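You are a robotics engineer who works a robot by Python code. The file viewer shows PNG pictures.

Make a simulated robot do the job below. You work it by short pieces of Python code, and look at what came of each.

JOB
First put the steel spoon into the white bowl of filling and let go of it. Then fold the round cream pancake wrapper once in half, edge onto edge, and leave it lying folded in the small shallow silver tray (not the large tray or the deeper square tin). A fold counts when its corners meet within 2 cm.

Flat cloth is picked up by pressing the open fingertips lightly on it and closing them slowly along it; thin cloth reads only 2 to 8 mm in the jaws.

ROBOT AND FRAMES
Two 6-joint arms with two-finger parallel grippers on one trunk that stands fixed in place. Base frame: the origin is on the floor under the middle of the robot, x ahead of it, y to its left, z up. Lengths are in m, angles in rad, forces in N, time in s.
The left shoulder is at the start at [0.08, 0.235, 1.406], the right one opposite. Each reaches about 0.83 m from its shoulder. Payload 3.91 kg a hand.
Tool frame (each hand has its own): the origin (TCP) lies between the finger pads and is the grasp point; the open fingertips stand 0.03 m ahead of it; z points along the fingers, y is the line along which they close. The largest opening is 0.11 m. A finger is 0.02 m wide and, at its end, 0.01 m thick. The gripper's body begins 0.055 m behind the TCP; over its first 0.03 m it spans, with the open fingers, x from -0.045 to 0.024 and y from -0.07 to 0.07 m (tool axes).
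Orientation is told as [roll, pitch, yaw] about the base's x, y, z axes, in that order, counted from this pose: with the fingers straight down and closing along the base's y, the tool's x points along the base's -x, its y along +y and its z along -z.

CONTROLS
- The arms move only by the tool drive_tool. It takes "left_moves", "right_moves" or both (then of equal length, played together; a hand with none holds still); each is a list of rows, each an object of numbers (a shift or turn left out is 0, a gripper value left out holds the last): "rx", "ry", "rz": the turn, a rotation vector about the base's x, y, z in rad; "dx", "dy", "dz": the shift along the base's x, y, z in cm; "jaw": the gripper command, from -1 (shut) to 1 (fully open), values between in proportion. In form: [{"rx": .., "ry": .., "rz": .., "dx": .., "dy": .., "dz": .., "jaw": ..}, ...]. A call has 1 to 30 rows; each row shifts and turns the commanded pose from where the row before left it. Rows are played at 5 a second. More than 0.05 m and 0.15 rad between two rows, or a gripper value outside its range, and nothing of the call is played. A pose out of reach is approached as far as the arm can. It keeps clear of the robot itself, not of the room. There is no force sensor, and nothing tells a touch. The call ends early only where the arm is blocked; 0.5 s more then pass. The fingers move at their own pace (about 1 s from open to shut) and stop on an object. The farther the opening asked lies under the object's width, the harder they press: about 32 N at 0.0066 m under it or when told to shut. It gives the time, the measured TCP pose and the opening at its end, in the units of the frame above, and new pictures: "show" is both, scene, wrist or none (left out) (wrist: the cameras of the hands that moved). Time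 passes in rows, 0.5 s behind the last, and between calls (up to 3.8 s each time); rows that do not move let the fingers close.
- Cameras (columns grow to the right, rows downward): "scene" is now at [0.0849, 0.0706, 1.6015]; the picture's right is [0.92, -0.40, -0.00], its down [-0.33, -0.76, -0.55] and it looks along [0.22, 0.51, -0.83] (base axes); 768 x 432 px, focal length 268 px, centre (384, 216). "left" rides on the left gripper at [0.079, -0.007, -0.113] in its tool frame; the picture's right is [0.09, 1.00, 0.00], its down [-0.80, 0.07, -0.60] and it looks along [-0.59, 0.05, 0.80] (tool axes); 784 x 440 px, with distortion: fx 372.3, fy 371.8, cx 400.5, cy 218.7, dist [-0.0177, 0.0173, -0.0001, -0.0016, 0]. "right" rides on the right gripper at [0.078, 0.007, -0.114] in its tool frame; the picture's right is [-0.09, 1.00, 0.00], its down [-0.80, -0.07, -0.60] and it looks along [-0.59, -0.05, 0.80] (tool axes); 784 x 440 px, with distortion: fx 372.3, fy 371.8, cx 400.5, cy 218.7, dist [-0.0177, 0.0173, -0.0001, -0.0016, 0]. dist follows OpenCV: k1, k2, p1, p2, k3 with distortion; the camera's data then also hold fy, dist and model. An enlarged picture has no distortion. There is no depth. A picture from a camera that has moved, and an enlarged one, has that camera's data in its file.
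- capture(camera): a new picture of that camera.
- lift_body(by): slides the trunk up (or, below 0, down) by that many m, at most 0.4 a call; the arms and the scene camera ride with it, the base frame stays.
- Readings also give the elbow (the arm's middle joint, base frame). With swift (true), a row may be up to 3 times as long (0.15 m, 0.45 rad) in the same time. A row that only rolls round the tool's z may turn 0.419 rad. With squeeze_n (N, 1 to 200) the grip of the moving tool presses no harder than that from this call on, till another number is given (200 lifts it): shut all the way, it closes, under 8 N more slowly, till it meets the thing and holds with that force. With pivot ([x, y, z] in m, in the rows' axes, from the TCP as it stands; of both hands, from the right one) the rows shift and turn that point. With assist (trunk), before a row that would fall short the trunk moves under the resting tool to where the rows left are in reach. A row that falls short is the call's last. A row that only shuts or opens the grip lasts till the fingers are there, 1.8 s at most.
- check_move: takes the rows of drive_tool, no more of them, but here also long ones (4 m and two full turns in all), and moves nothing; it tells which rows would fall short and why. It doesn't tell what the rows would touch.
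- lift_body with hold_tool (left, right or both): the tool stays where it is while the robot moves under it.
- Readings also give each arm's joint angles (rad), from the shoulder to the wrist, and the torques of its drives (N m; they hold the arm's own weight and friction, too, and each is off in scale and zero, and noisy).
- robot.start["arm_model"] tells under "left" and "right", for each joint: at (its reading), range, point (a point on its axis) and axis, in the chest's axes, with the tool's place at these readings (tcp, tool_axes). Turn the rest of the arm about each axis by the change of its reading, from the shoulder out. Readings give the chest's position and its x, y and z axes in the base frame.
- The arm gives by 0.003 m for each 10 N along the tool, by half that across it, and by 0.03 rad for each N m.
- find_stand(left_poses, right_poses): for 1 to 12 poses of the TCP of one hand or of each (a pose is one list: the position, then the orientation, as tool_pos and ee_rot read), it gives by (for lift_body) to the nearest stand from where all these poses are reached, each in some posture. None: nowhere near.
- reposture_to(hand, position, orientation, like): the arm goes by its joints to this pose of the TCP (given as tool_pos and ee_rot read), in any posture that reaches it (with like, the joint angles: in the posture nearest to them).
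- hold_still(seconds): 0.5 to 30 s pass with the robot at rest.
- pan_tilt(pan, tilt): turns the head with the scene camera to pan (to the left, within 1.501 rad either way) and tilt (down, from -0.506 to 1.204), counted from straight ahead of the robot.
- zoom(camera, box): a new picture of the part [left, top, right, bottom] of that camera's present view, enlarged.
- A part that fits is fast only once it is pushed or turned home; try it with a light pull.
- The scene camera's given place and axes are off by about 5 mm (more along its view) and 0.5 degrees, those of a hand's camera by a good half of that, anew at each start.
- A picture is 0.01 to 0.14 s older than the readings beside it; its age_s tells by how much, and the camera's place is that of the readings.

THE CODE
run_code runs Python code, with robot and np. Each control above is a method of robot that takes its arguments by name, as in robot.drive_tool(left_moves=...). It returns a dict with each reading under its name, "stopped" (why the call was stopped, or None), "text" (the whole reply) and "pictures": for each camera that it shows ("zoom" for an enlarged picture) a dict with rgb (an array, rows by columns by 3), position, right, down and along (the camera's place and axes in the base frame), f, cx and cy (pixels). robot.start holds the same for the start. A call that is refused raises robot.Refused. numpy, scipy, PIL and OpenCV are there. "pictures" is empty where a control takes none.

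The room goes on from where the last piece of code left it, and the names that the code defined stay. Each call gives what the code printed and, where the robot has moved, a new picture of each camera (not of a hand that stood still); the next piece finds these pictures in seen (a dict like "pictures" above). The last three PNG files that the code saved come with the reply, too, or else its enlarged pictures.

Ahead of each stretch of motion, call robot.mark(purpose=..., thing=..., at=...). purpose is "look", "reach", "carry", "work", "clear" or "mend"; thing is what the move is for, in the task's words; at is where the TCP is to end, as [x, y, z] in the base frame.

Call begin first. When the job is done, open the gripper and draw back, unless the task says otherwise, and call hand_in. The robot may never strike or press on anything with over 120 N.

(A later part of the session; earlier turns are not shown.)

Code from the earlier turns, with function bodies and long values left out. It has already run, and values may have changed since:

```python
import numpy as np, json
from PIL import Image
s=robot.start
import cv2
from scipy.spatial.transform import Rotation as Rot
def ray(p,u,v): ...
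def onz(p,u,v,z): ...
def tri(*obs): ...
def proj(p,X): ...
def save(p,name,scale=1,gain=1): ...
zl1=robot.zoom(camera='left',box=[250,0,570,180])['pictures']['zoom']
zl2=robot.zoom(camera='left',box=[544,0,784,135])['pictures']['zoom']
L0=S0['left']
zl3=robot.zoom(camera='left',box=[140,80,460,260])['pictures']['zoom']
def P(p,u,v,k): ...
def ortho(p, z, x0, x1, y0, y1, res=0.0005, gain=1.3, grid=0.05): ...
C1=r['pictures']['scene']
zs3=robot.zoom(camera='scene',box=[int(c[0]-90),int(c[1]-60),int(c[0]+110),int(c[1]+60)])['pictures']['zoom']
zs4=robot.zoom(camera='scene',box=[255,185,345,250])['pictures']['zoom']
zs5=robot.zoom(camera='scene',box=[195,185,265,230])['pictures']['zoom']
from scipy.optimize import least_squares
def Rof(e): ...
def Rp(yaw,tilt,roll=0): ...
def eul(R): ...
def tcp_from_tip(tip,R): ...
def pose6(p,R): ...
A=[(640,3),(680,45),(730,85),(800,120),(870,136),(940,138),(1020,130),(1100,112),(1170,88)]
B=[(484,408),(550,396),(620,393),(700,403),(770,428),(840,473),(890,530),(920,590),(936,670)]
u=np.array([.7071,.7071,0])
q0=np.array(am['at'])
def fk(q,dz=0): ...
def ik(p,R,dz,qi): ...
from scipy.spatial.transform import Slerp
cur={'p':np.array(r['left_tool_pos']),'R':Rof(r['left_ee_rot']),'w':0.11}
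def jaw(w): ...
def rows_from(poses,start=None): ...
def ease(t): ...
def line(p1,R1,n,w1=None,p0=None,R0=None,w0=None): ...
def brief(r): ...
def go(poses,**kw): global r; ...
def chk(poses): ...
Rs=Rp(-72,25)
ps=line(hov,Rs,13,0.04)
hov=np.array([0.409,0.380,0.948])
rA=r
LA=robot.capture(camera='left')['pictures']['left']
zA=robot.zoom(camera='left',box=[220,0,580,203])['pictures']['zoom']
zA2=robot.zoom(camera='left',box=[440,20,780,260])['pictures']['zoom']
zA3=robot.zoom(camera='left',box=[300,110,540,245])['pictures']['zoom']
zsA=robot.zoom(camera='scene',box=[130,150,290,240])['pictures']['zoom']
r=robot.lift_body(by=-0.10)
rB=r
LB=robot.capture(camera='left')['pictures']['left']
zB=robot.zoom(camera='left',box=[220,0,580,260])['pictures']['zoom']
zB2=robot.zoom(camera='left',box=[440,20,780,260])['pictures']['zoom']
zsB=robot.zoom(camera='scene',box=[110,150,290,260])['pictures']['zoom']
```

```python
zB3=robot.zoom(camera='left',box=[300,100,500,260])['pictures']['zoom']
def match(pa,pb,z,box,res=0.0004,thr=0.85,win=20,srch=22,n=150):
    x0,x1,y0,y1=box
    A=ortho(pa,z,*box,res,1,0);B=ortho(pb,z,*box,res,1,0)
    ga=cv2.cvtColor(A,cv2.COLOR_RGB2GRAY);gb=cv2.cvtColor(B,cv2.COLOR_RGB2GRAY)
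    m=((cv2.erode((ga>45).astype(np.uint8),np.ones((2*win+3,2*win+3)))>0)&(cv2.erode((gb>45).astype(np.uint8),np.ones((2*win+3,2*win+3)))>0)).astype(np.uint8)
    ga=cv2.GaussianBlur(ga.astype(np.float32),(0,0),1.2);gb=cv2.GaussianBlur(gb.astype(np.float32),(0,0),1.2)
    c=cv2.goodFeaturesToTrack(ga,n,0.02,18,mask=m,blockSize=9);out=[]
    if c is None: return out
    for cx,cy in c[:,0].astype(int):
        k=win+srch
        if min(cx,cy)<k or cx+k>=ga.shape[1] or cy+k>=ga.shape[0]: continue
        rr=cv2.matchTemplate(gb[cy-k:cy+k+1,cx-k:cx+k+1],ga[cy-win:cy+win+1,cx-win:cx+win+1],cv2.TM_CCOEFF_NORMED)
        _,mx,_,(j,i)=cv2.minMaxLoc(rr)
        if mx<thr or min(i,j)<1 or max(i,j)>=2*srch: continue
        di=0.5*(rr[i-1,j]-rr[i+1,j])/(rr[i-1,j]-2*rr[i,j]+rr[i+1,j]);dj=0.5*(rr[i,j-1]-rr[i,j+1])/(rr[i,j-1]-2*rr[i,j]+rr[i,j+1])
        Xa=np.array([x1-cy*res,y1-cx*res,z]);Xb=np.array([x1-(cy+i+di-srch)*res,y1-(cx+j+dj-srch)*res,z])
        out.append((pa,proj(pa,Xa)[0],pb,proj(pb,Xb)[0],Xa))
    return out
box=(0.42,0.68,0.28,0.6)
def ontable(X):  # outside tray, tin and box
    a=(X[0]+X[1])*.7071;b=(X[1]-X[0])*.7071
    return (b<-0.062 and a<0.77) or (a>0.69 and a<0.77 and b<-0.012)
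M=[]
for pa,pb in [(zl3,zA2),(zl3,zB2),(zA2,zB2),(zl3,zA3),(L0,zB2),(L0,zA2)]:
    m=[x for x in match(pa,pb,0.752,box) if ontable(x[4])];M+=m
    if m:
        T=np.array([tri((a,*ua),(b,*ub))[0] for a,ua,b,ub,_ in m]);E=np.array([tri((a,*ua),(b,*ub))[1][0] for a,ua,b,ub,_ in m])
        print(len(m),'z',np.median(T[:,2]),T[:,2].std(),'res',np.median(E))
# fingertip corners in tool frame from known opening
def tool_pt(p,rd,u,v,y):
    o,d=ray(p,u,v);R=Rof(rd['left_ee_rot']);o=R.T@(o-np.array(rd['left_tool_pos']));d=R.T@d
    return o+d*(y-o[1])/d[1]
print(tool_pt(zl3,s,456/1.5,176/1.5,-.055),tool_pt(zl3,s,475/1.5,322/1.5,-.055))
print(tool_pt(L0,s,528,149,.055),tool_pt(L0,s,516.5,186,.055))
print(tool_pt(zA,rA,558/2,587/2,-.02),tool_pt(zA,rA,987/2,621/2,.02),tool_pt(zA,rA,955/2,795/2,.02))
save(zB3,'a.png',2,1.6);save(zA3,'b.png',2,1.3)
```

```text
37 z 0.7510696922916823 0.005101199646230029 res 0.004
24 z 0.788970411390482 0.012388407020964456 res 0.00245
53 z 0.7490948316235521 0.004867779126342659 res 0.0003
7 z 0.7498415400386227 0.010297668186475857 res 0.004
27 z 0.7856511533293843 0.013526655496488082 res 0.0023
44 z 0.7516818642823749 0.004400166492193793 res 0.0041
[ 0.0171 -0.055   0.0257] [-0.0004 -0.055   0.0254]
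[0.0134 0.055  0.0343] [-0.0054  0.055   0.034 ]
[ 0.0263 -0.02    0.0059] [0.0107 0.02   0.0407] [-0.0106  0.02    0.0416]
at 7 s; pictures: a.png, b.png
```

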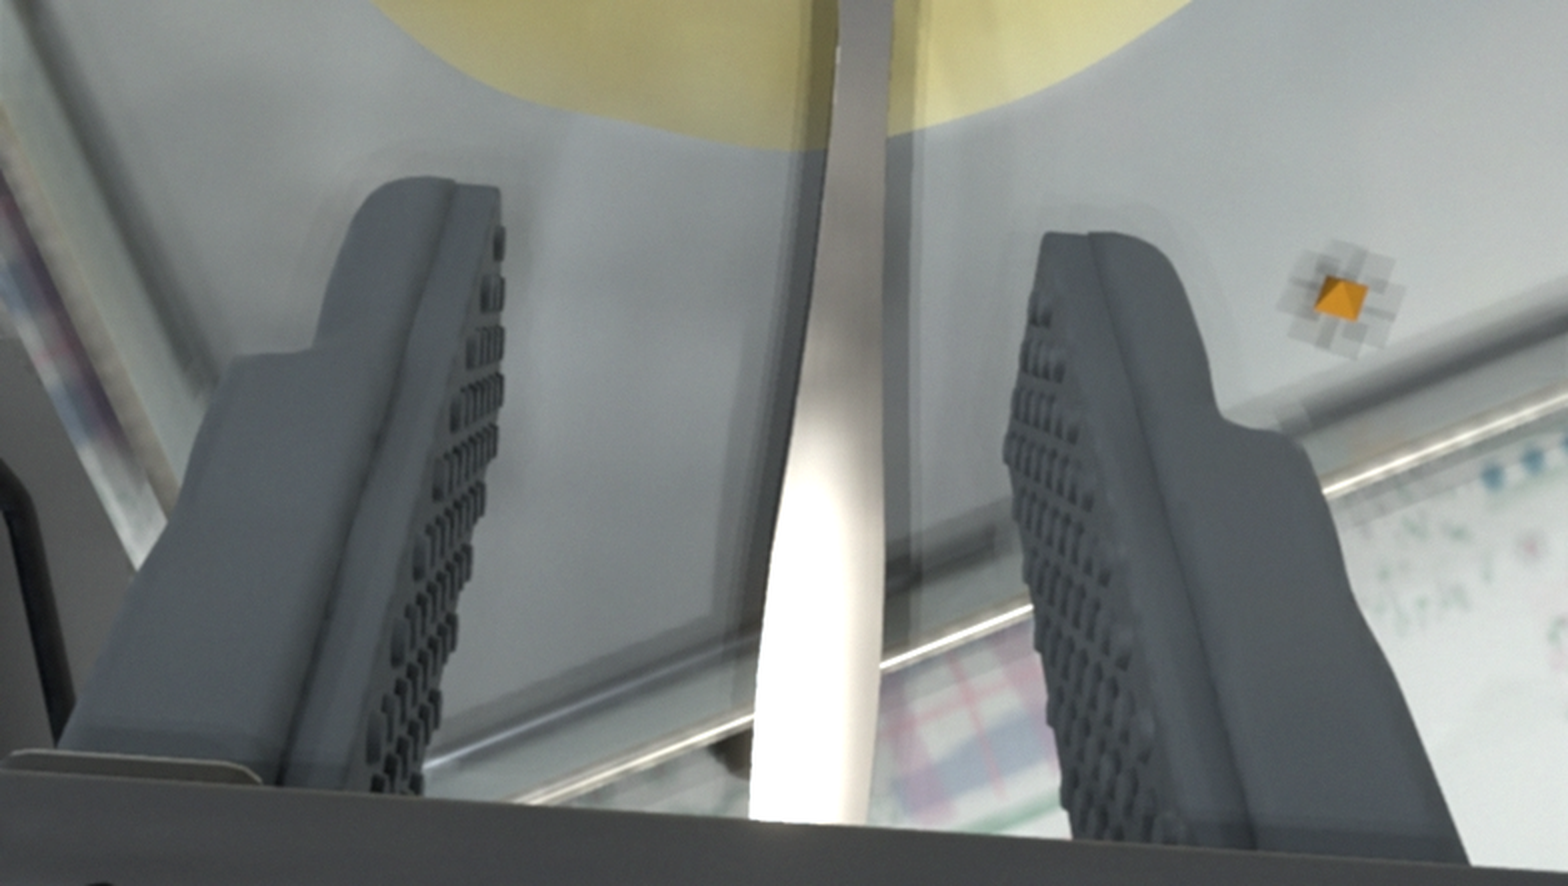

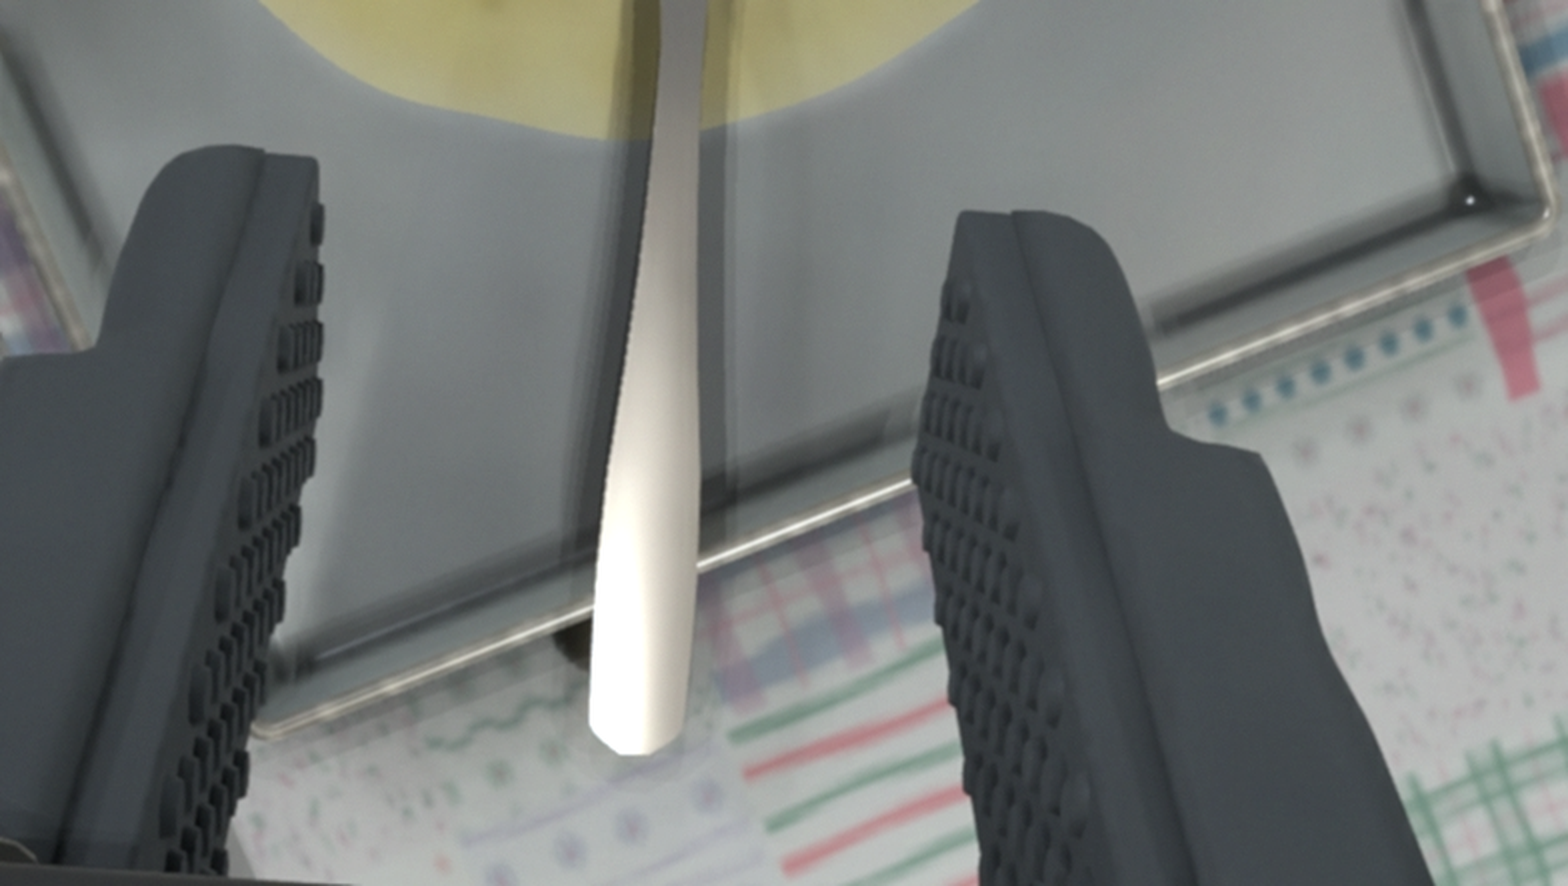

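```python
# camera correction in the camera's own axes: x = [rotvec(3), shift(3)]
def corr(p,x):
    Rc=np.stack([p['right'],p['down'],p['along']],1);U,_,Vt=np.linalg.svd(Rc);Rc=U@Vt
    R2=Rc@Rot.from_rotvec(x[:3]).as_matrix();q=dict(p)
    q['position']=np.array(p['position'])+Rc@x[3:6];q['right'],q['down'],q['along']=R2[:,0],R2[:,1],R2[:,2];return q
def tool2w(rd,v): return np.array(rd['left_tool_pos'])+Rof(rd['left_ee_rot'])@np.array(v)
FO=[(zl3,s,(456/1.5,176/1.5),+1,-1,.055),(zl3,s,(475/1.5,322/1.5),-1,-1,.055),(L0,s,(528,149),1,1,.055),(L0,s,(516.5,186),-1,1,.055),
    (zA3,rA,(318/2,158/2),1,-1,.02),(zA3,rA,(961/2,212/2),1,1,.02),(zA3,rA,(912/2,478/2),-1,1,.02),
    (zB3,rB,(499/2,188/2),1,-1,.02),(zB3,rB,(1043/2,233/2),1,1,.02),(zB3,rB,(1003/2,458/2),-1,1,.02)]
def resid(x,M=M,show=False):
    cache={}
    def C(p):
        if id(p) not in cache: cache[id(p)]=corr(p,x)
        return cache[id(p)]
    e=[]
    for a,ua,b,ub,_ in M: e+=list((onz(C(a),*ua,x[6])-onz(C(b),*ub,x[6]))[:2]/0.0015)
    f=[]
    for p,rd,uv,sx,sy,h in FO:
        X=tool2w(rd,[sx*x[7],sy*(h+x[8]),x[9]]);o,d=ray(C(p),*uv);v=X-o;v=v-d*(v@d);f+=list(v/0.0003)
    pr=list(x[:3]/0.005)+list(x[3:6]/0.003)+[x[8]/0.001,(x[9]-0.03)/0.001]
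    if show: print('table rms mm',np.sqrt(np.mean(np.square(e)))*1.5,'finger rms mm',np.sqrt(np.mean(np.square(f)))*.3)
    return np.array(e+f+pr)
x0=np.array([0,0,0,0,0,0,.752,.009,0,.03]);resid(x0,show=True)
sol=least_squares(resid,x0,loss='soft_l1',x_scale=0.003);xc=sol.x;resid(xc,show=True);print(xc)
print(np.sqrt(np.diag(np.linalg.inv(sol.jac.T@sol.jac))))
def K(p): return corr(p,xc)
def T(*o): return tri(*[(K(p),u/k,v/k) for p,u,v,k in o])
print('crumb3',T((zl1,692,524,1.5),(zA,1211,354,2),(zB,1291,188,2)))
print('crumb1',T((zl1,459,501,1.5),(zB,1124,524,2)))
print('bump',T((zl1,630,452,1.5),(zA,1082,420,2),(zB,1143,260,2)))
print('corner c2',T((zl3,955,402,1.5),(zA,1380,625,2),(zB,1484,490,2)))
print('corner c1',T((zl1,28,157,1.5),(zA3,258,735,2)))
print('hend',T((zl1,122,374,1.5),(zA3,634,753,2)))
print('tip',T((zl1,762,212,1.5),(zA,820,145,2)))
print('neck',T((zl1,545,258,1.5),(zA,804,435,2),(zB,834,277,2)))
print('log end',T((zl1,487,123,1.5),(zA,642,455,2),(zB,651,301,2)))
print('ball',T((zl1,615,243,1.5),(zA,815,337,2),(zB,845,163,2)))
```

```text
table rms mm 5.150224186710796 finger rms mm 3.385124444601265
table rms mm 1.404591289940335 finger rms mm 0.3853739324435421
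[ 0.002  -0.0014  0.0018  0.0017  0.007   0.002   0.7498  0.0094 -0.0001
  0.027 ]
[0.0014 0.0021 0.0027 0.0004 0.0009 0.0014 0.0019 0.0002 0.0003 0.0013]
crumb3 (array([0.468 , 0.4792, 0.7515]), [0.0002, 0.0004, 0.0004])
crumb1 (array([0.4655, 0.4153, 0.7539]), [0.0001, 0.0001])
bump (array([0.4505, 0.4596, 0.7465]), [0.0008, 0.0011, 0.0004])
corner c2 (array([0.5185, 0.4438, 0.7645]), [0.0006, 0.0008, 0.0004])
corner c1 (array([0.3867, 0.3146, 0.7636]), [0.0002, 0.0002])
hend (array([0.4343, 0.3315, 0.7652]), [0.0, 0.0])
tip (array([0.3833, 0.4809, 0.7654]), [0.0011, 0.0011])
neck (array([0.3996, 0.433 , 0.7591]), [0.0002, 0.0004, 0.0003])
log end (array([0.372 , 0.4176, 0.757 ]), [0.0001, 0.0003, 0.0002])
ball (array([0.3944, 0.4496, 0.7622]), [0.0003, 0.0005, 0.0005])
at 7 s; pictures: none, as the robot has not moved
```

```python
POSE={}
def reg(i,*ps):
    for p in ps: POSE[id(p)]=i
reg(0,L0,zl1,zl2,zl3);reg(1,LA,zA,zA2,zA3);reg(2,LB,zB,zB2,zB3)
RD={0:s,1:rA,2:rB}
def corr2(p,x,withpose=True):
    q=corr(p,x)
    i=POSE.get(id(p))
    if withpose and i is not None and len(x)>=16+6*i:
        e=x[10+6*i:16+6*i];Rn=Rot.from_rotvec(e[:3]).as_matrix();t=np.array(RD[i]['left_tool_pos'])
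        q['position']=t+Rn@(q['position']-t)+e[3:]
        for k in ('right','down','along'): q[k]=Rn@q[k]
    return q
def resid2(x,show=False):
    cache={}
    def C(p):
        if id(p) not in cache: cache[id(p)]=corr2(p,x)
        return cache[id(p)]
    e=[]
    for a,ua,b,ub,_ in M: e+=list((onz(C(a),*ua,x[6])-onz(C(b),*ub,x[6]))[:2]/0.0007)
    f=[]
    for p,rd,uv,sx,sy,h in FO:
        X=tool2w(rd,[sx*x[7],sy*(h+x[8]),x[9]]);o,d=ray(corr(p,x),*uv);v=X-o;v=v-d*(v@d);f+=list(v/0.0004)
    pr=list(x[:3]/0.005)+list(x[3:6]/0.003)+[x[8]/0.001,(x[9]-0.03)/0.001]
    pr+=list((x[10:].reshape(-1,6)/np.array([.0015]*3+[.0005]*3)).ravel())
    if show: print('table med mm',np.median(np.abs(e))*.7,'finger rms mm',np.sqrt(np.mean(np.square(f)))*.4)
    return np.array(e+f+pr)
def robust(fn,n):
    def g(x):
        r_=fn(x);r_=r_.copy();a=r_[:n()];r_[:n()]=np.sign(a)*np.sqrt(2*np.log1p(a*a/2));return r_
    return g
sol=least_squares(robust(resid2,lambda:2*len(M)),np.r_[xc,np.zeros(18)],x_scale=0.003);xc=sol.x;resid2(xc,True);print(xc[:10]);print(xc[10:].reshape(-1,6))
print(np.sqrt(np.diag(np.linalg.inv(sol.jac.T@sol.jac)))[:10])
def K(p): return corr2(p,xc)
print('crumb3',T((zl1,692,524,1.5),(zA,1211,354,2),(zB,1291,188,2)))
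print('crumb1',T((zl1,459,501,1.5),(zB,1124,524,2)))
print('corner c2',T((zl3,955,402,1.5),(zA,1380,625,2),(zB,1484,490,2)))
print('corner c1',T((zl1,28,157,1.5),(zA3,258,735,2)))
print('hend',T((zl1,122,374,1.5),(zA3,634,753,2)))
print('neck',T((zl1,545,258,1.5),(zA,804,435,2),(zB,834,277,2)))
# handle centre line: intersect B rays with the plane through pose-0 camera and the handle's image line
k1=K(zl1);o,d1=ray(k1,250/1.5,347/1.5);_,d2=ray(k1,470/1.5,288/1.5);n=np.cross(d1,d2)
H=[]
for uv in [(862,100),(851,250),(839,400),(824,560),(816,690)]:
    ob,db=ray(K(zB3),uv[0]/2,uv[1]/2);X=ob+db*((o-ob)@n)/(db@n);H.append(X);print(X)
```

```text
table med mm 0.10429028766570368 finger rms mm 0.35650912117924016
[-0.0037  0.0018  0.0011  0.0013  0.0045  0.0023  0.7482  0.0097  0.0004
  0.0301]
[[ 0.0011 -0.0002 -0.0002  0.0002  0.0001 -0.0003]
 [ 0.0009  0.0005 -0.0005 -0.0003  0.0003  0.0003]
 [-0.0008 -0.0003  0.0008  0.0002 -0.0004  0.    ]]
[0.0023 0.0022 0.0025 0.0004 0.0007 0.0012 0.0019 0.0002 0.0002 0.0009]
crumb3 (array([0.4683, 0.4804, 0.7501]), [0.0001, 0.0002, 0.0002])
crumb1 (array([0.4662, 0.4163, 0.7515]), [0.0002, 0.0002])
corner c2 (array([0.5188, 0.445 , 0.7635]), [0.0006, 0.0007, 0.0003])
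corner c1 (array([0.3867, 0.316 , 0.7633]), [0.0004, 0.0004])
hend (array([0.4344, 0.3327, 0.7643]), [0.0001, 0.0001])
neck (array([0.3996, 0.434 , 0.7582]), [0.0002, 0.0001, 0.0002])
[0.4066 0.4136 0.7684]
[0.4113 0.3993 0.7695]
[0.416  0.3847 0.7711]
[0.4208 0.3689 0.774 ]
[0.4254 0.3558 0.7741]
at 7 s; pictures: none, as the robot has not moved
```

```python
def ontable(X):
    a=(X[0]+X[1])*.7071;b=(X[1]-X[0])*.7071
    if a<0.5: return False
    if b<-0.062 and a<0.77 and b>-0.19: return not (abs((X[0]-.425)*.95+(X[1]-.355)*.31)<0.018 and X[1]>0.315)
    return (a>0.69 and a<0.77 and b<-0.012) or (0.689<a<0.70 and b<0.19)
box=(0.3,0.68,0.2,0.7)
xs_=np.zeros(6)
def Kc(p):
    return corr(p,xs_) if id(p) in SC else corr2(p,xc)
SC={id(zs3),id(zs4),id(zs5),id(C1)}
def match2(pa,pb,z,box,**kw):
    qa,qb=Kc(pa),Kc(pb)
    return [(pa,ua,pb,ub,X) for _,ua,_,ub,X in match(qa,qb,z,box,**kw) if ontable(X)]
M=[]
for pa,pb in [(zl3,zA2),(zl3,zB2),(zA2,zB2),(zl3,zA3),(zl1,zA3),(zl1,zA),(zl1,zB),(zA,zB),(zs3,zl3),(zs4,zl3),(zs4,zl1),(zs3,zA2),(zs4,zA),(zs4,zA3),(zs3,zB2),(zs4,zB),(zs3,zl2)]:
    m=match2(pa,pb,0.749,box,win=14,srch=(30 if id(pa) in SC else 8),thr=0.85,n=300);M+=m[:45];print(len(m),end=' ')
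def resid3(xx,show=False):
    x=xx[:-6];cache={}
    def C(p):
        if id(p) not in cache: cache[id(p)]=corr(p,xx[-6:]) if id(p) in SC else corr2(p,x)
        return cache[id(p)]
    e=[]
    for a,ua,b,ub,_ in M: e+=list((onz(C(a),*ua,x[6])-onz(C(b),*ub,x[6]))[:2]/0.0004)
    f=[]
    for p,rd,uv,sx,sy,h in FO:
        X=tool2w(rd,[sx*x[7],sy*(h+x[8]),x[9]]);o,d=ray(corr(p,x),*uv);v=X-o;v=v-d*(v@d);f+=list(v/0.0004)
    pr=list(x[:3]/0.005)+list(x[3:6]/0.003)+[x[8]/0.001,(x[9]-0.03)/0.001]
    pr+=list((x[10:].reshape(-1,6)/np.array([.0015]*3+[.0005]*3)).ravel())+list(xx[-6:]/np.array([.009]*3+[.005,.005,.008]))
    if show: print('table med mm',np.median(np.abs(e))*.4,'finger rms mm',np.sqrt(np.mean(np.square(f)))*.4)
    return np.array(e+f+pr)
sol=least_squares(resid3,np.r_[xc,xs_],x_scale=0.003,loss='soft_l1',max_nfev=15)
sol=least_squares(robust(resid3,lambda:2*len(M)),sol.x,x_scale=0.003,max_nfev=15);resid3(sol.x,True);xc=sol.x[:-6];xs_=sol.x[-6:]
print(xc[:10],xs_);print(xc[10:].reshape(-1,6));print(np.sqrt(np.diag(np.linalg.inv(sol.jac.T@sol.jac)))[:10])
K=Kc
print('crumb3',T((zl1,692,524,1.5),(zA,1211,354,2),(zB,1291,188,2)))
print('crumb1',T((zl1,459,501,1.5),(zB,1124,524,2),(zs4,969,271,2)))
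print('crumb2',T((zl1,1010,314,1.5),(zs4,413,310,2)))
print('corner c2',T((zl3,955,402,1.5),(zA,1380,625,2),(zB,1484,490,2),(zs4,953,62,2)))
print('corner c1',T((zl1,28,157,1.5),(zA3,258,735,2),(zs4,1170,624,2)))
print('corner c3',T((zl2,388,172,1.5),(zs4,85,373,2)))
print('hend',T((zl1,122,374,1.5),(zA3,634,753,2),(zs4,1191,441,2)))
print('neck',T((zl1,545,258,1.5),(zA,804,435,2),(zB,834,277,2),(zs4,790,441,2)))
print('tip',T((zl1,762,212,1.5),(zA,820,145,2),(zs4,587,452,2)))
print('bump',T((zl1,630,452,1.5),(zA,1082,420,2),(zB,1143,260,2),(zs4,800,278,2)))
k1=K(zs4);o,d1=ray(k1,880/2,434/2);_,d2=ray(k1,1100/2,439/2);n=np.cross(d1,d2)
H=[]
for uv in [(862,100),(851,250),(839,400),(824,560),(816,690)]:
    ob,db=ray(K(zB3),uv[0]/2,uv[1]/2);X=ob+db*((o-ob)@n)/(db@n);H.append(X);print(X)
```

```text
37 23 57 5 1 8 2 18 173 107 27 125 22 26 90 25 0 table med mm 0.11689058232045024 finger rms mm 0.36205876277490967
[-0.0051  0.0035  0.0006  0.001   0.004   0.0023  0.7485  0.0097  0.0005
  0.0305] [-0.0026  0.0031  0.0025 -0.005  -0.0004  0.0064]
[[ 0.0011 -0.0015  0.0002  0.0003 -0.0001 -0.0009]
 [ 0.0018  0.0013 -0.0006 -0.0005  0.0003  0.0008]
 [-0.0006 -0.0005  0.0008  0.0002 -0.0003  0.0001]]
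[0.0019 0.0017 0.0023 0.0003 0.0006 0.0011 0.0017 0.0002 0.0002 0.0008]
crumb3 (array([0.468 , 0.4804, 0.7513]), [0.0001, 0.0, 0.0002])
crumb1 (array([0.4658, 0.4165, 0.7529]), [0.0002, 0.0002, 0.0])
crumb2 (array([0.405 , 0.5506, 0.7514]), [0.0001, 0.0001])
corner c2 (array([0.519 , 0.4454, 0.7631]), [0.0005, 0.0005, 0.0006, 0.0005])
corner c1 (array([0.3865, 0.3174, 0.7673]), [0.0005, 0.0006, 0.0001])
corner c3 (array([0.3555, 0.6144, 0.7625]), [0.0003, 0.0003])
hend (array([0.4339, 0.3338, 0.768 ]), [0.0005, 0.0003, 0.0004])
neck (array([0.3998, 0.4336, 0.762 ]), [0.0009, 0.0003, 0.0004, 0.0015])
tip (array([0.3831, 0.4833, 0.7581]), [0.0022, 0.0008, 0.0014])
bump (array([0.4503, 0.4605, 0.7475]), [0.0008, 0.0007, 0.0003, 0.0003])
[0.4066 0.4138 0.7696]
[0.4114 0.3996 0.7696]
[0.4163 0.3849 0.7697]
[0.4213 0.3688 0.7705]
[0.4261 0.3553 0.77  ]
at 7 s; pictures: none, as the robot has not moved
```

```python
Rs=Rp(-71.6,25);pg=tcp_from_tip([0.4128,0.3955,0.759],Rs);print(pg)
robot.mark(purpose='reach',thing='steel spoon',at=[float(v) for v in pg])
ps=line(pg,Rs,7,0.03)
go(ps)
zC=robot.zoom(camera='left',box=[250,0,550,250])['pictures']['zoom'];rC=r
save(zC,'a.png',1.5,1.5)
print(proj(K(zC),np.array(H))*1.5)
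```

```text
[0.4168 0.3835 0.7862]
t 9.0 stopped None pos [0.4142, 0.3826, 0.7877] rot deg [  0.1  24.6 -71.8] w 0.03
 cmd [0.4168 0.3835 0.7862] [  0.   25.  -71.6]  q [0.122, 0.211, 0.0, 1.499, -0.201, -1.749, -1.285] tau [9.12, 4.82, 0.38, 4.85, -0.37, -0.26, -0.01] chest [0.0049, 0.0021, 1.3061]
[[601.7017 307.9411]
 [594.6614 409.0681]
 [586.9934 509.0142]
 [577.3355 614.6535]
 [572.5605 698.965 ]]
at 9 s; pictures: scene, left, a.png
```

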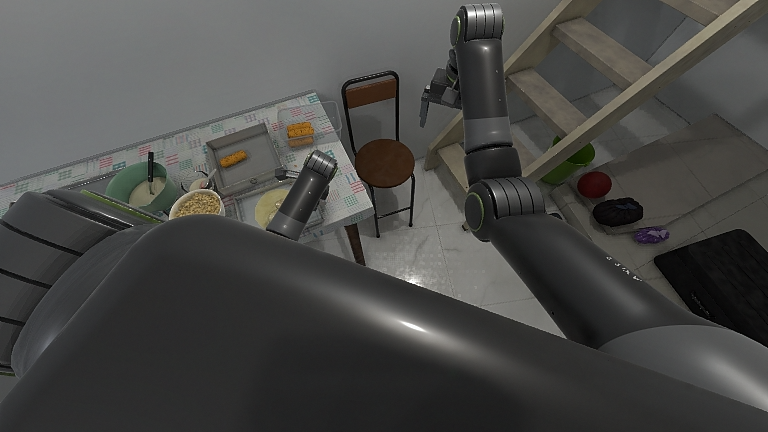

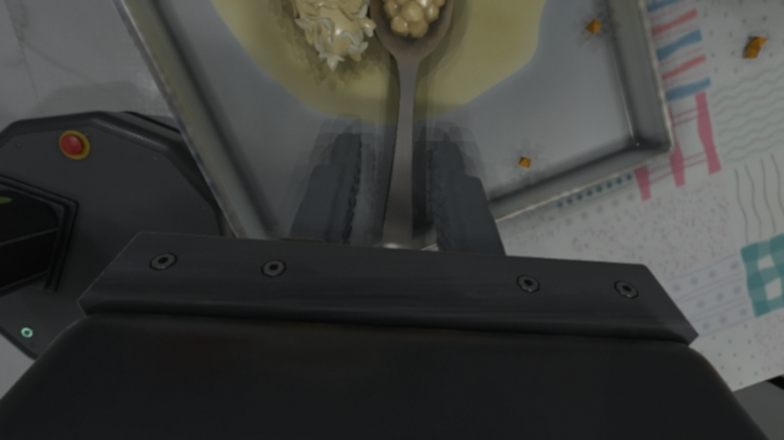

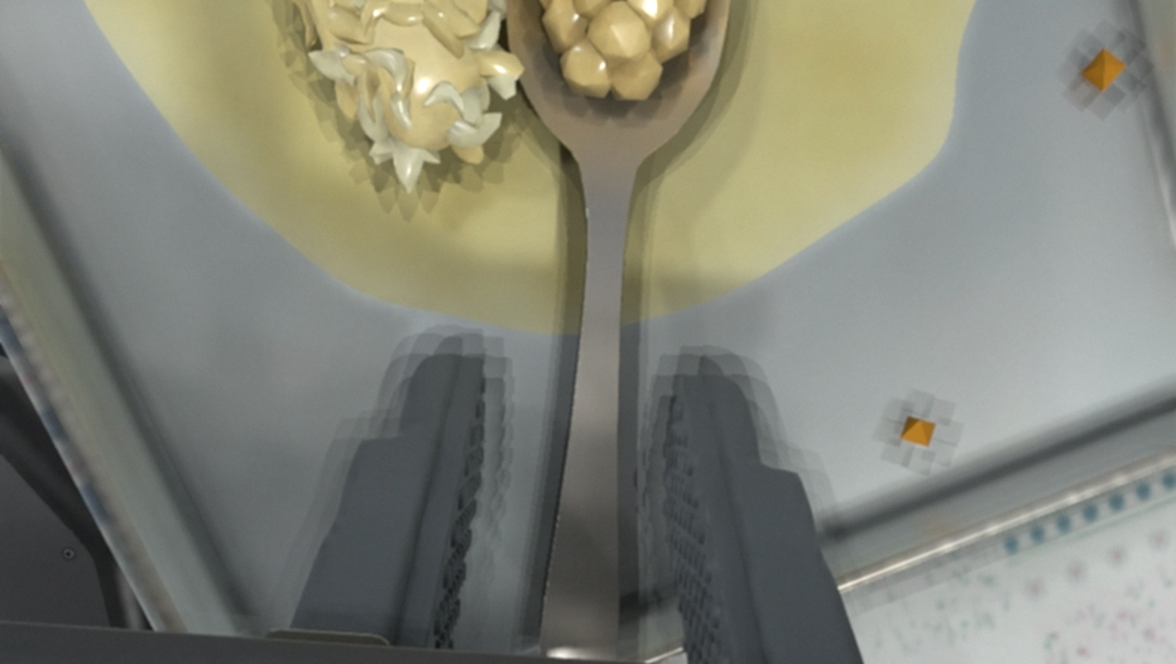

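```python
cur['p']=np.array(r['left_tool_pos']);cur['R']=Rof(r['left_ee_rot'])
p1=cur['p']+[0.002,0.0007,-0.001]
go([(p1,cur['R'],0.02),(p1,cur['R'],0.0)],squeeze_n=18)
zD=robot.zoom(camera='left',box=[250,0,550,250])['pictures']['zoom'];rD=r
save(zD,'a.png',1.5,1.5)
```

```text
t 10.7 stopped None pos [0.4187, 0.3836, 0.7873] rot deg [ -0.1  24.8 -71.8] w 0.0085
 cmd [0.4162 0.3833 0.7867] [  0.1  24.6 -71.8]  q [0.129, 0.209, 0.0, 1.485, -0.208, -1.744, -1.283] tau [9.0, 4.19, 0.6, 4.6, -0.46, -0.24, 0.03] chest [0.005, 0.002, 1.3061]
at 11 s; pictures: scene, left, a.png
```

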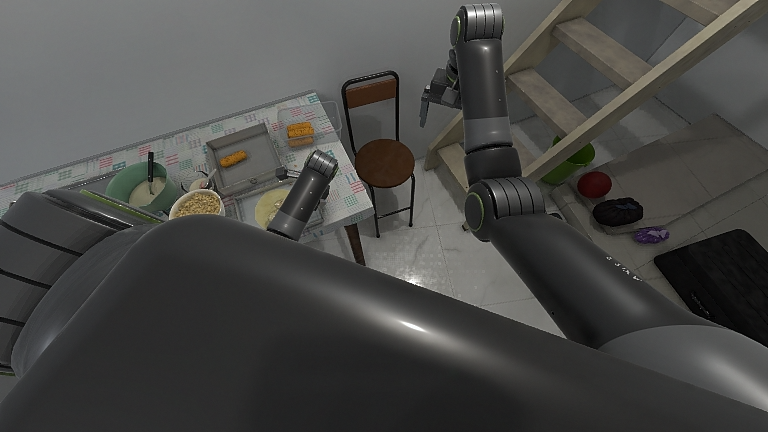

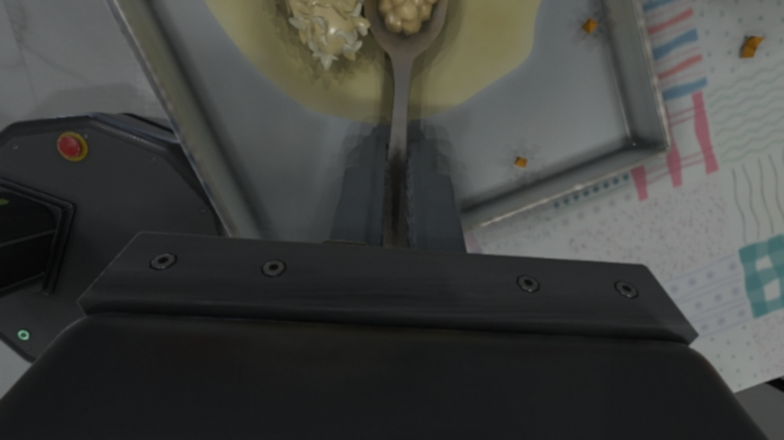

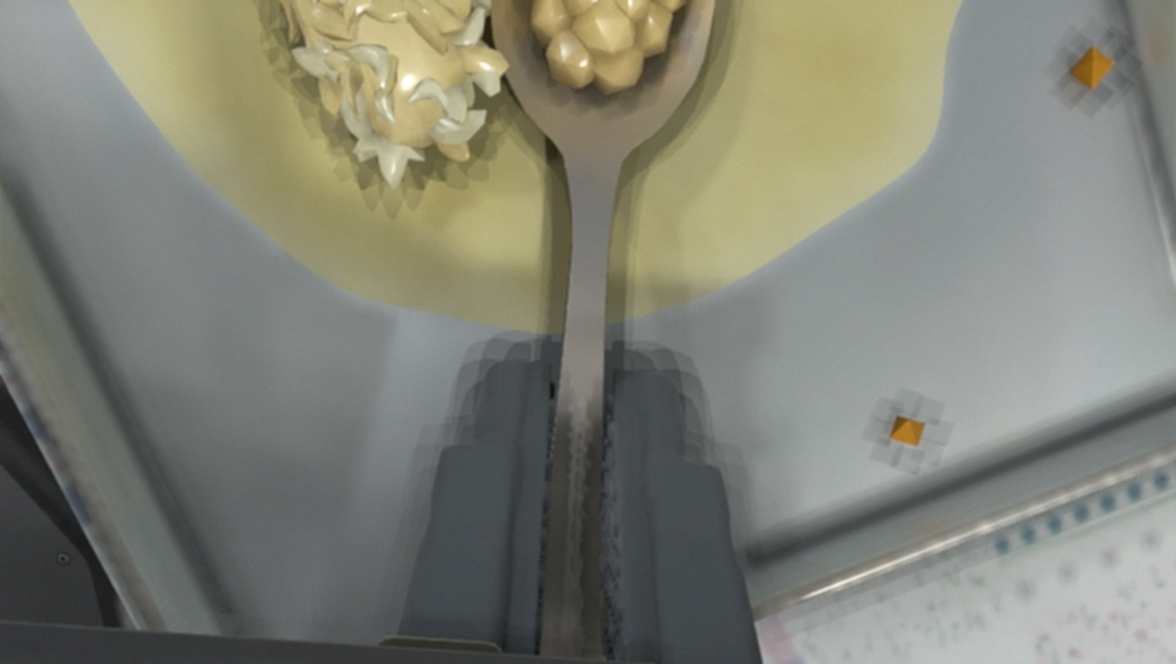

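```python
cur['p']=cur['p']+[0.0015,0,0]
zsD=robot.zoom(camera='scene',box=[160,178,240,226])['pictures']['zoom']
SC|={id(zsD),id(zsB),id(zsA)}
save(zsD,'a.png',2,1.1)
Bp=[(527,540),(530,495),(548,450),(590,397),(650,352),(720,320),(790,307),(850,313),(900,340),(930,385),(941,430),(936,475),(922,508)]
def rimres(c):
    out=[]
    for p,pts,k in ((zl2,A,1.5),(zs5,B,2),(zsB,Bp,2)):
        q=K(p);X=np.array([onz(q,u/k,v/k,c[3]) for u,v in pts]);out+=list(np.hypot(X[:,0]-c[0],X[:,1]-c[1])-c[2])
    return np.array(out)
f=least_squares(rimres,[.26,.65,.073,.82]);print(f.x,np.abs(f.fun).max(),np.sqrt(np.diag(np.linalg.inv(f.jac.T@f.jac)))*0.0007)
Image.fromarray(ortho(K(zsB),0.81,0.1,0.5,0.45,0.95,0.0005,1.1)).save('b.png')
```

```text
[0.2672 0.6502 0.0712 0.8153] 0.0010823253531513227 [0.0003 0.0013 0.0003 0.0015]
at 11 s; pictures: a.png, b.png
```

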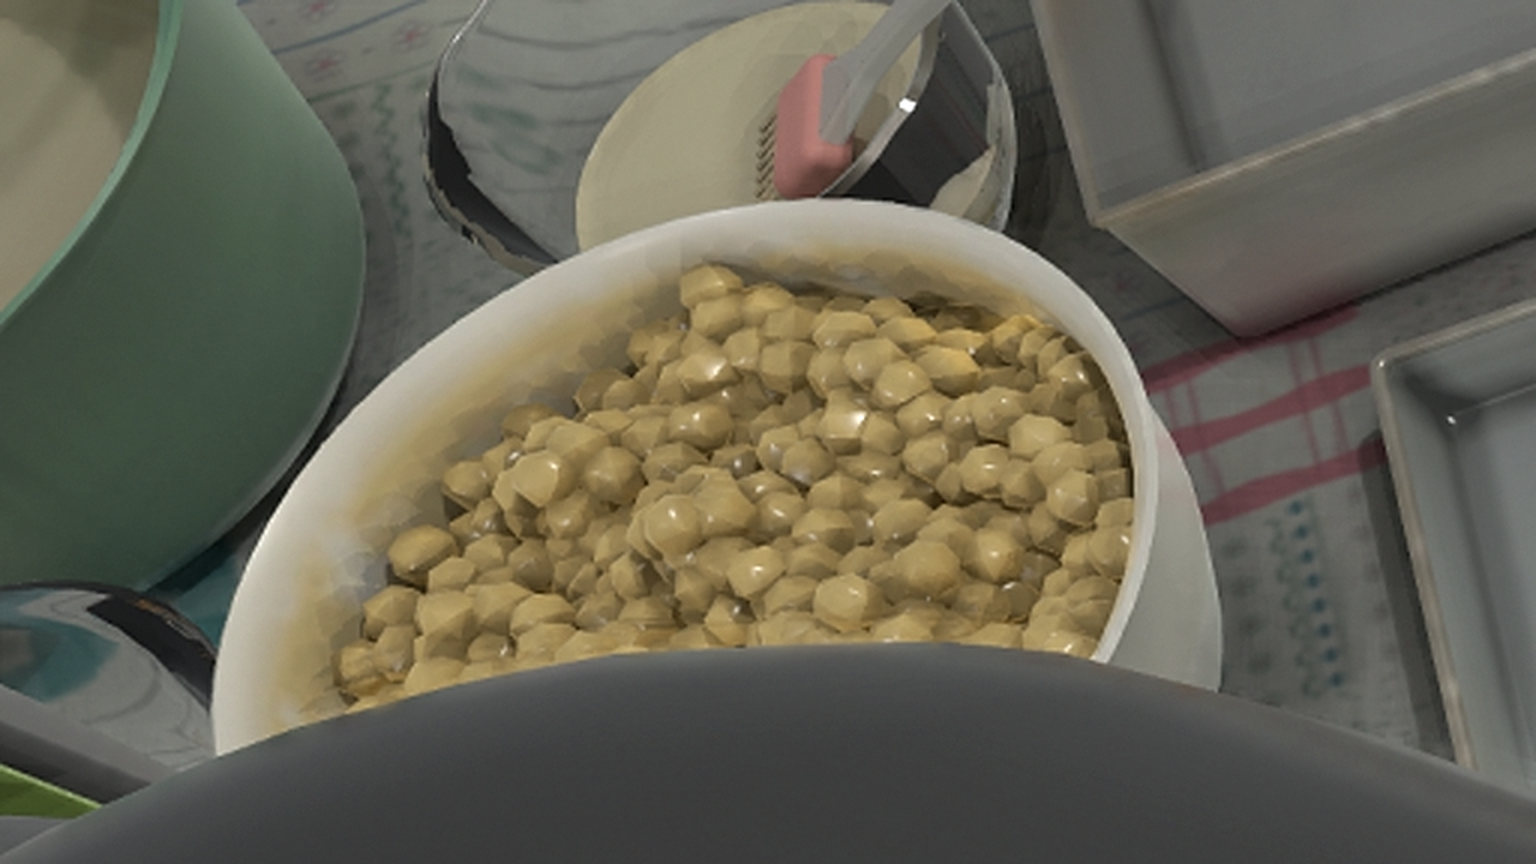

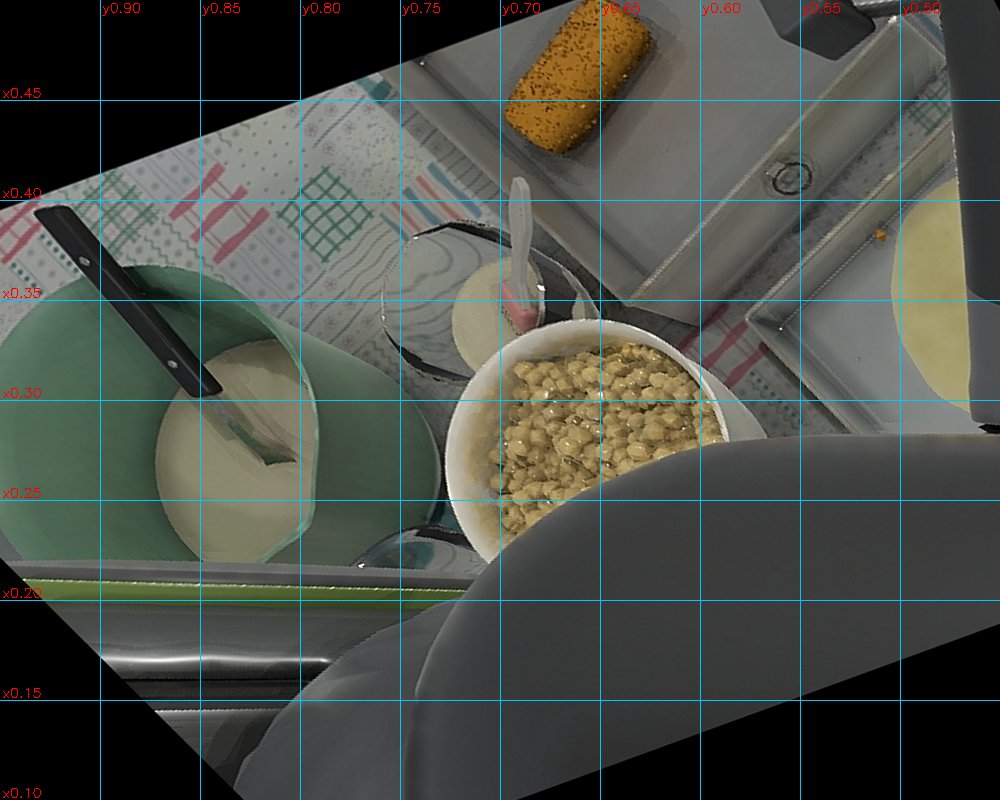

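```python
def tip_now(): return cur['p']+0.03*cur['R'][:,2]
def bez(Ps,t):
    Ps=[np.array(p,float) for p in Ps]
    while len(Ps)>1: Ps=[a*(1-t)+b*t for a,b in zip(Ps[:-1],Ps[1:])]
    return Ps[0]
def sm(t): t=np.clip(t,0,1);return 3*t*t-2*t**3
bc=np.array([0.267,0.650,0.815])
t0=tip_now();t3=np.r_[(bc-0.04*u)[:2],0.872]
ps=[];n=19
for i in range(1,n+1):
    t=0.15*i/n+0.85*sm(i/n)
    tp=bez([t0,t0+[0.003,0.003,0.11],[0.33,0.52,0.89],t3],t)
    k=sm((t-0.12)/0.88);R=Rp(-71.8+k*(-135+71.8),24.7)
    ps.append((tcp_from_tip(tp,R),R,None))
    head=tp+0.09*np.array([np.cos(np.radians(108.2-63.2*k)),np.sin(np.radians(108.2-63.2*k)),0])
    print(tp.round(3),head.round(3),round(np.linalg.norm((head-bc)[:2]),3))
c=chk(ps)
if 'every row is in reach' in c['text']:
    robot.mark(purpose='carry',thing='steel spoon into the white bowl of filling',at=[float(v) for v in tcp_from_tip([t3[0],t3[1],0.81],ps[-1][1])])
    go(ps);rE=r
    LE=robot.capture(camera='left')['pictures']['left']
    zE=robot.zoom(camera='left',box=[220,0,580,260])['pictures']['zoom']
    zsE=robot.zoom(camera='scene',box=[235,180,335,245])['pictures']['zoom'];SC.add(id(zsE))
    save(zE,'a.png',2,1.3);save(zsE,'b.png',2,1.2)
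```

```text
[0.414 0.395 0.764] [0.386 0.481 0.764] 0.207
[0.414 0.396 0.773] [0.386 0.482 0.773] 0.206
[0.413 0.398 0.784] [0.385 0.484 0.784] 0.204
[0.411 0.402 0.798] [0.383 0.487 0.798] 0.199
[0.407 0.408 0.812] [0.38  0.494 0.812] 0.193
[0.401 0.417 0.826] [0.378 0.504 0.826] 0.183
[0.392 0.429 0.839] [0.377 0.518 0.839] 0.172
[0.382 0.444 0.85 ] [0.375 0.534 0.85 ] 0.159
[0.369 0.462 0.86 ] [0.374 0.552 0.86 ] 0.145
[0.354 0.481 0.867] [0.371 0.57  0.867] 0.132
[0.338 0.502 0.873] [0.367 0.587 0.873] 0.118
[0.321 0.524 0.876] [0.361 0.604 0.876] 0.105
[0.305 0.544 0.877] [0.353 0.62  0.877] 0.091
[0.288 0.564 0.878] [0.344 0.635 0.878] 0.078
[0.274 0.582 0.877] [0.333 0.649 0.877] 0.066
[0.261 0.597 0.876] [0.323 0.662 0.876] 0.057
[0.25  0.609 0.874] [0.313 0.673 0.874] 0.052
[0.243 0.617 0.873] [0.306 0.681 0.873] 0.05
[0.239 0.622 0.872] [0.302 0.685 0.872] 0.05
every row is in reach
t 14.9 stopped None pos [0.23, 0.6146, 0.9001] rot deg [   0.3   25.  -134.5] w 0.0085
 cmd [0.2299 0.6129 0.8993] [   0.    24.7 -135. ]  q [-0.862, 1.365, 0.0, 1.88, 0.571, -0.635, -1.735] tau [-0.33, 10.96, 0.59, 0.48, -0.38, -0.08, 0.11] chest [0.0035, 0.0037, 1.3062]
at 15 s; pictures: scene, left, a.png, b.png
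```

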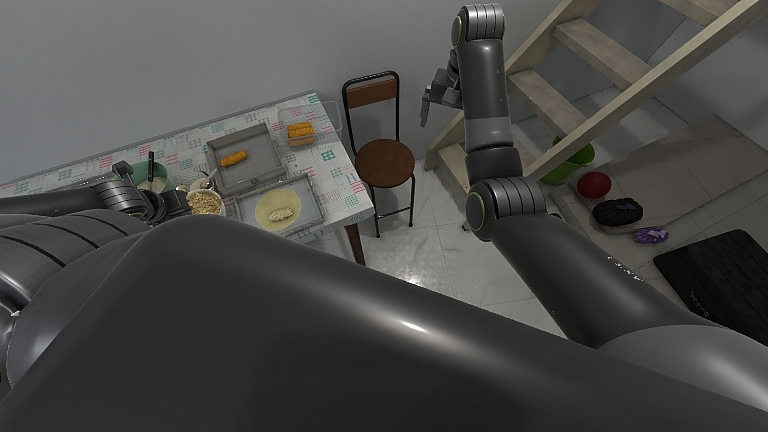

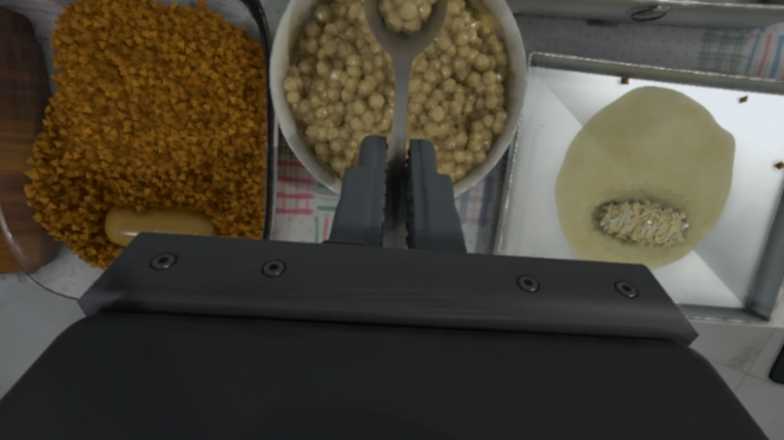

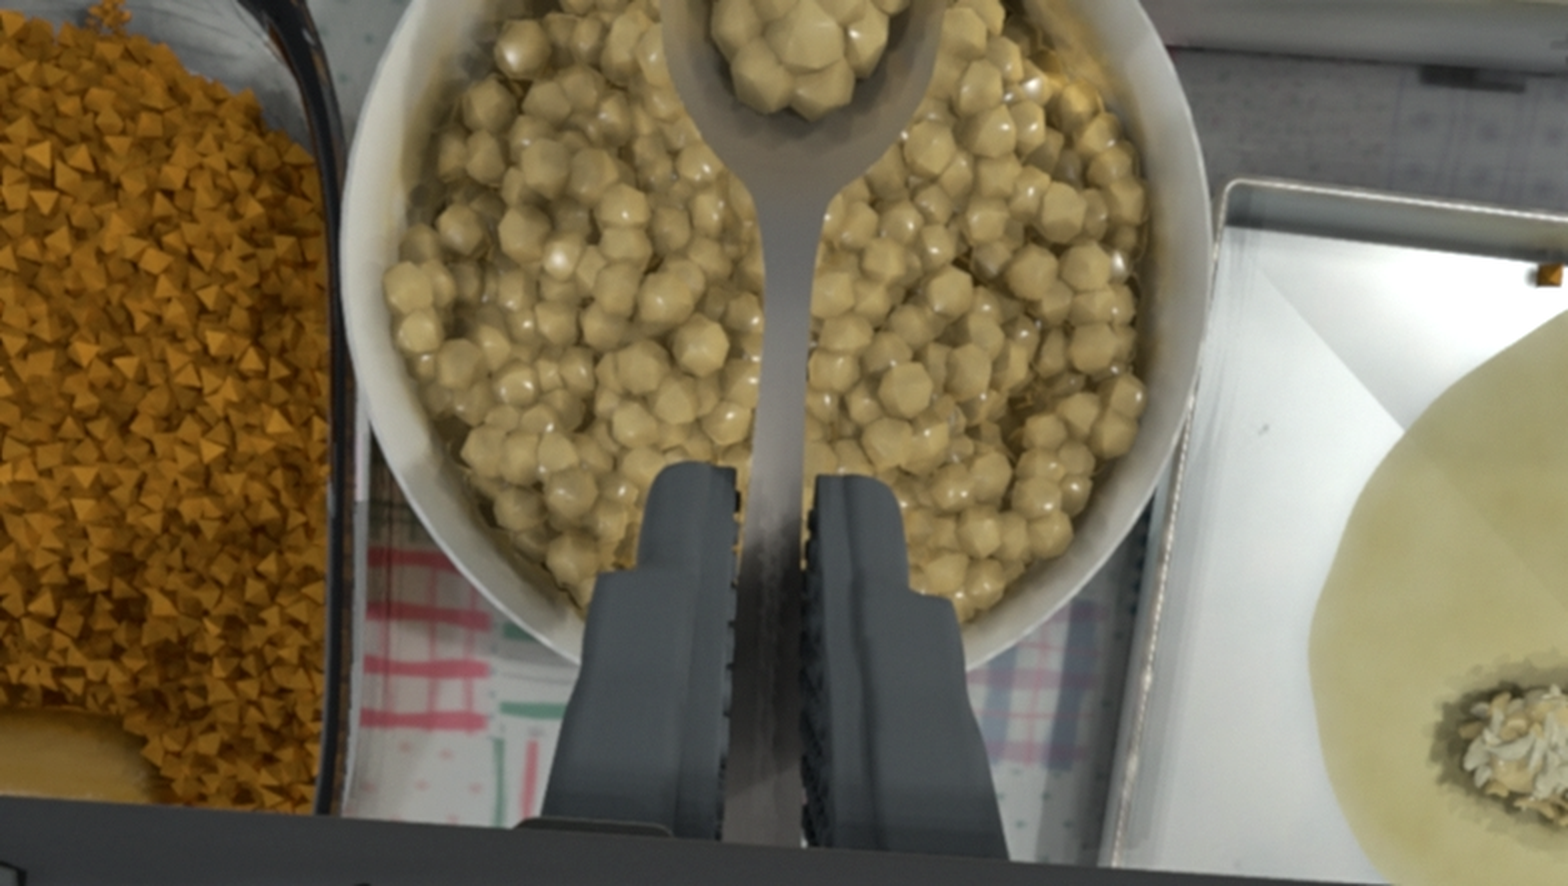

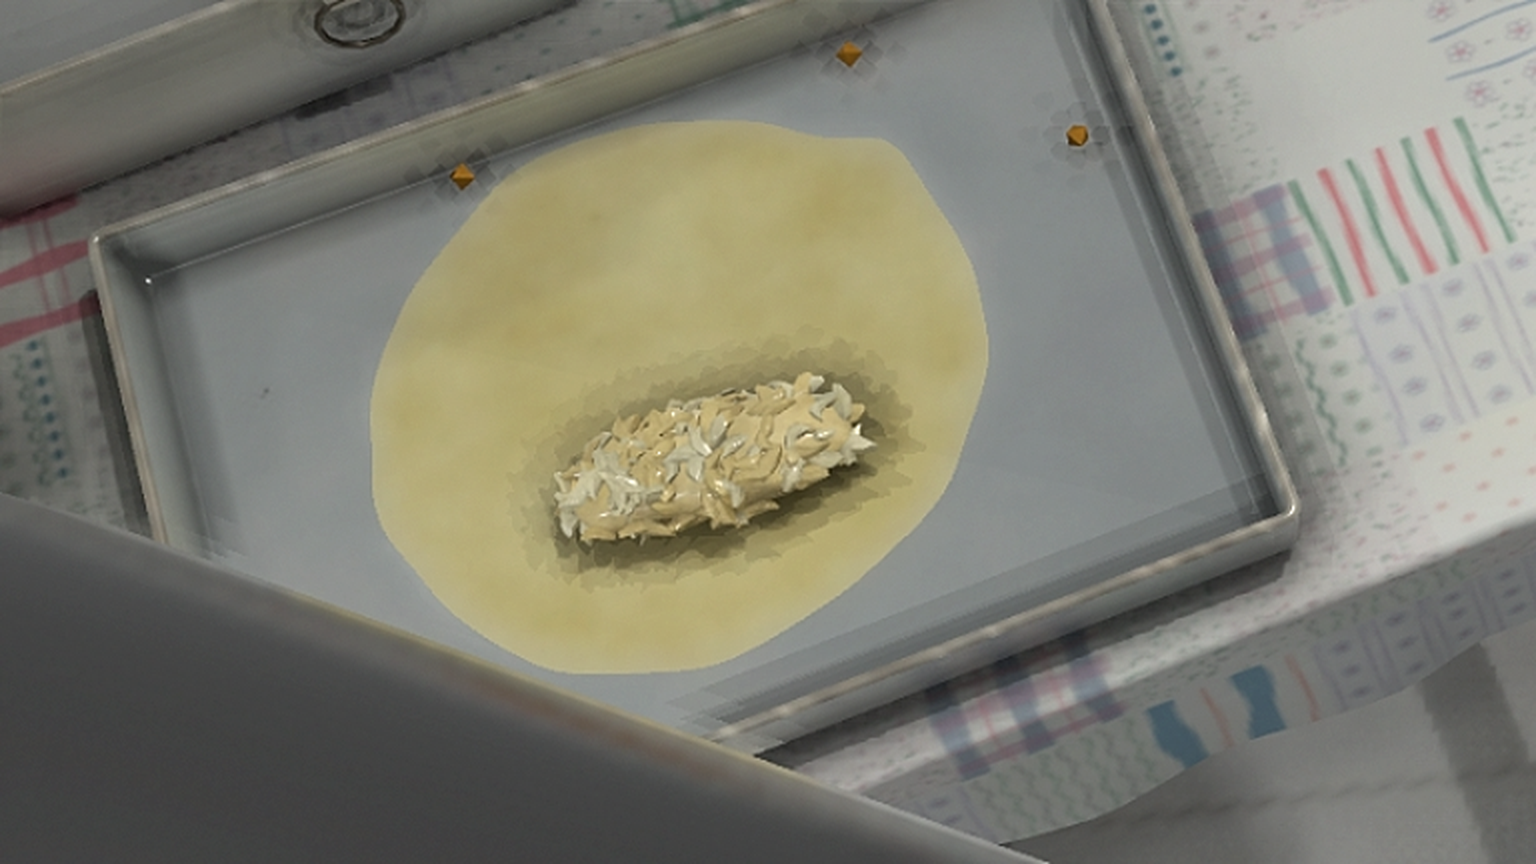

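```python
zE2=robot.zoom(camera='left',box=[490,40,784,320])['pictures']['zoom']
Ep=[(410,3),(365,100),(343,200),(344,310),(375,440),(440,550),(520,625),(578,662),(972,668),(1060,615),(1140,520),(1195,400),(1213,270),(1200,130),(1160,30)]
def rimres(c):
    out=[]
    for p,pts,k in ((zl2,A,1.5),(zs5,B,2),(zsB,Bp,2),(zE,Ep,2)):
        q=K(p);X=np.array([onz(q,u_/k,v/k,c[3]) for u_,v in pts]);out+=list(np.hypot(X[:,0]-c[0],X[:,1]-c[1])-c[2])
    return np.array(out)
f=least_squares(rimres,[.26,.65,.073,.82]);print(f.x,np.abs(f.fun).max())
for z in (.81,.815,.82):
    X=np.array([onz(K(zE),a/2,b/2,z) for a,b in Ep]);g=least_squares(lambda c:np.hypot(X[:,0]-c[0],X[:,1]-c[1])-c[2],[.27,.65,.06]);print(z,g.x)
for (cx,cy) in [(0.305,0.635),(0.27,0.685),(0.285,0.63),(0.255,0.675)]:
    bx=(cx-.012,cx+.012,cy-.012,cy+.012);res=[]
    for z in np.arange(0.775,0.83,0.002):
        a=ortho(K(zE),z,*bx,0.0004,1,0).mean(2);b=ortho(K(zsD),z,cx-.015,cx+.015,cy-.015,cy+.015,0.0004,1,0).mean(2)
        res.append((round(float(cv2.matchTemplate(b.astype(np.float32),a.astype(np.float32),cv2.TM_CCOEFF_NORMED).max()),2),round(z,3)))
    print(cx,cy,sorted(res)[::-1][:4])
a=ortho(K(zE),0.802,0.19,0.35,0.57,0.73,0.00025,1.3,0.02);b=ortho(K(zsD),0.802,0.19,0.35,0.57,0.73,0.00025,1.1,0.02)
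Image.fromarray(np.hstack([a,b])).save('a.png');save(zE2,'b.png',2,1.2)
```

```text
[0.2667 0.649  0.0714 0.8166] 0.0013323570793839362
0.81 [0.2682 0.6501 0.0742]
0.815 [0.2676 0.6498 0.0725]
0.82 [0.2669 0.6494 0.0709]
0.305 0.635 [(0.66, np.float64(0.813)), (0.65, np.float64(0.811)), (0.65, np.float64(0.809)), (0.64, np.float64(0.807))]
0.27 0.685 [(0.39, np.float64(0.803)), (0.38, np.float64(0.807)), (0.38, np.float64(0.805)), (0.36, np.float64(0.809))]
0.285 0.63 [(0.4, np.float64(0.815)), (0.39, np.float64(0.817)), (0.39, np.float64(0.813)), (0.39, np.float64(0.811))]
0.255 0.675 [(0.44, np.float64(0.811)), (0.43, np.float64(0.809)), (0.43, np.float64(0.807)), (0.43, np.float64(0.805))]
at 15 s; pictures: a.png, b.png
```

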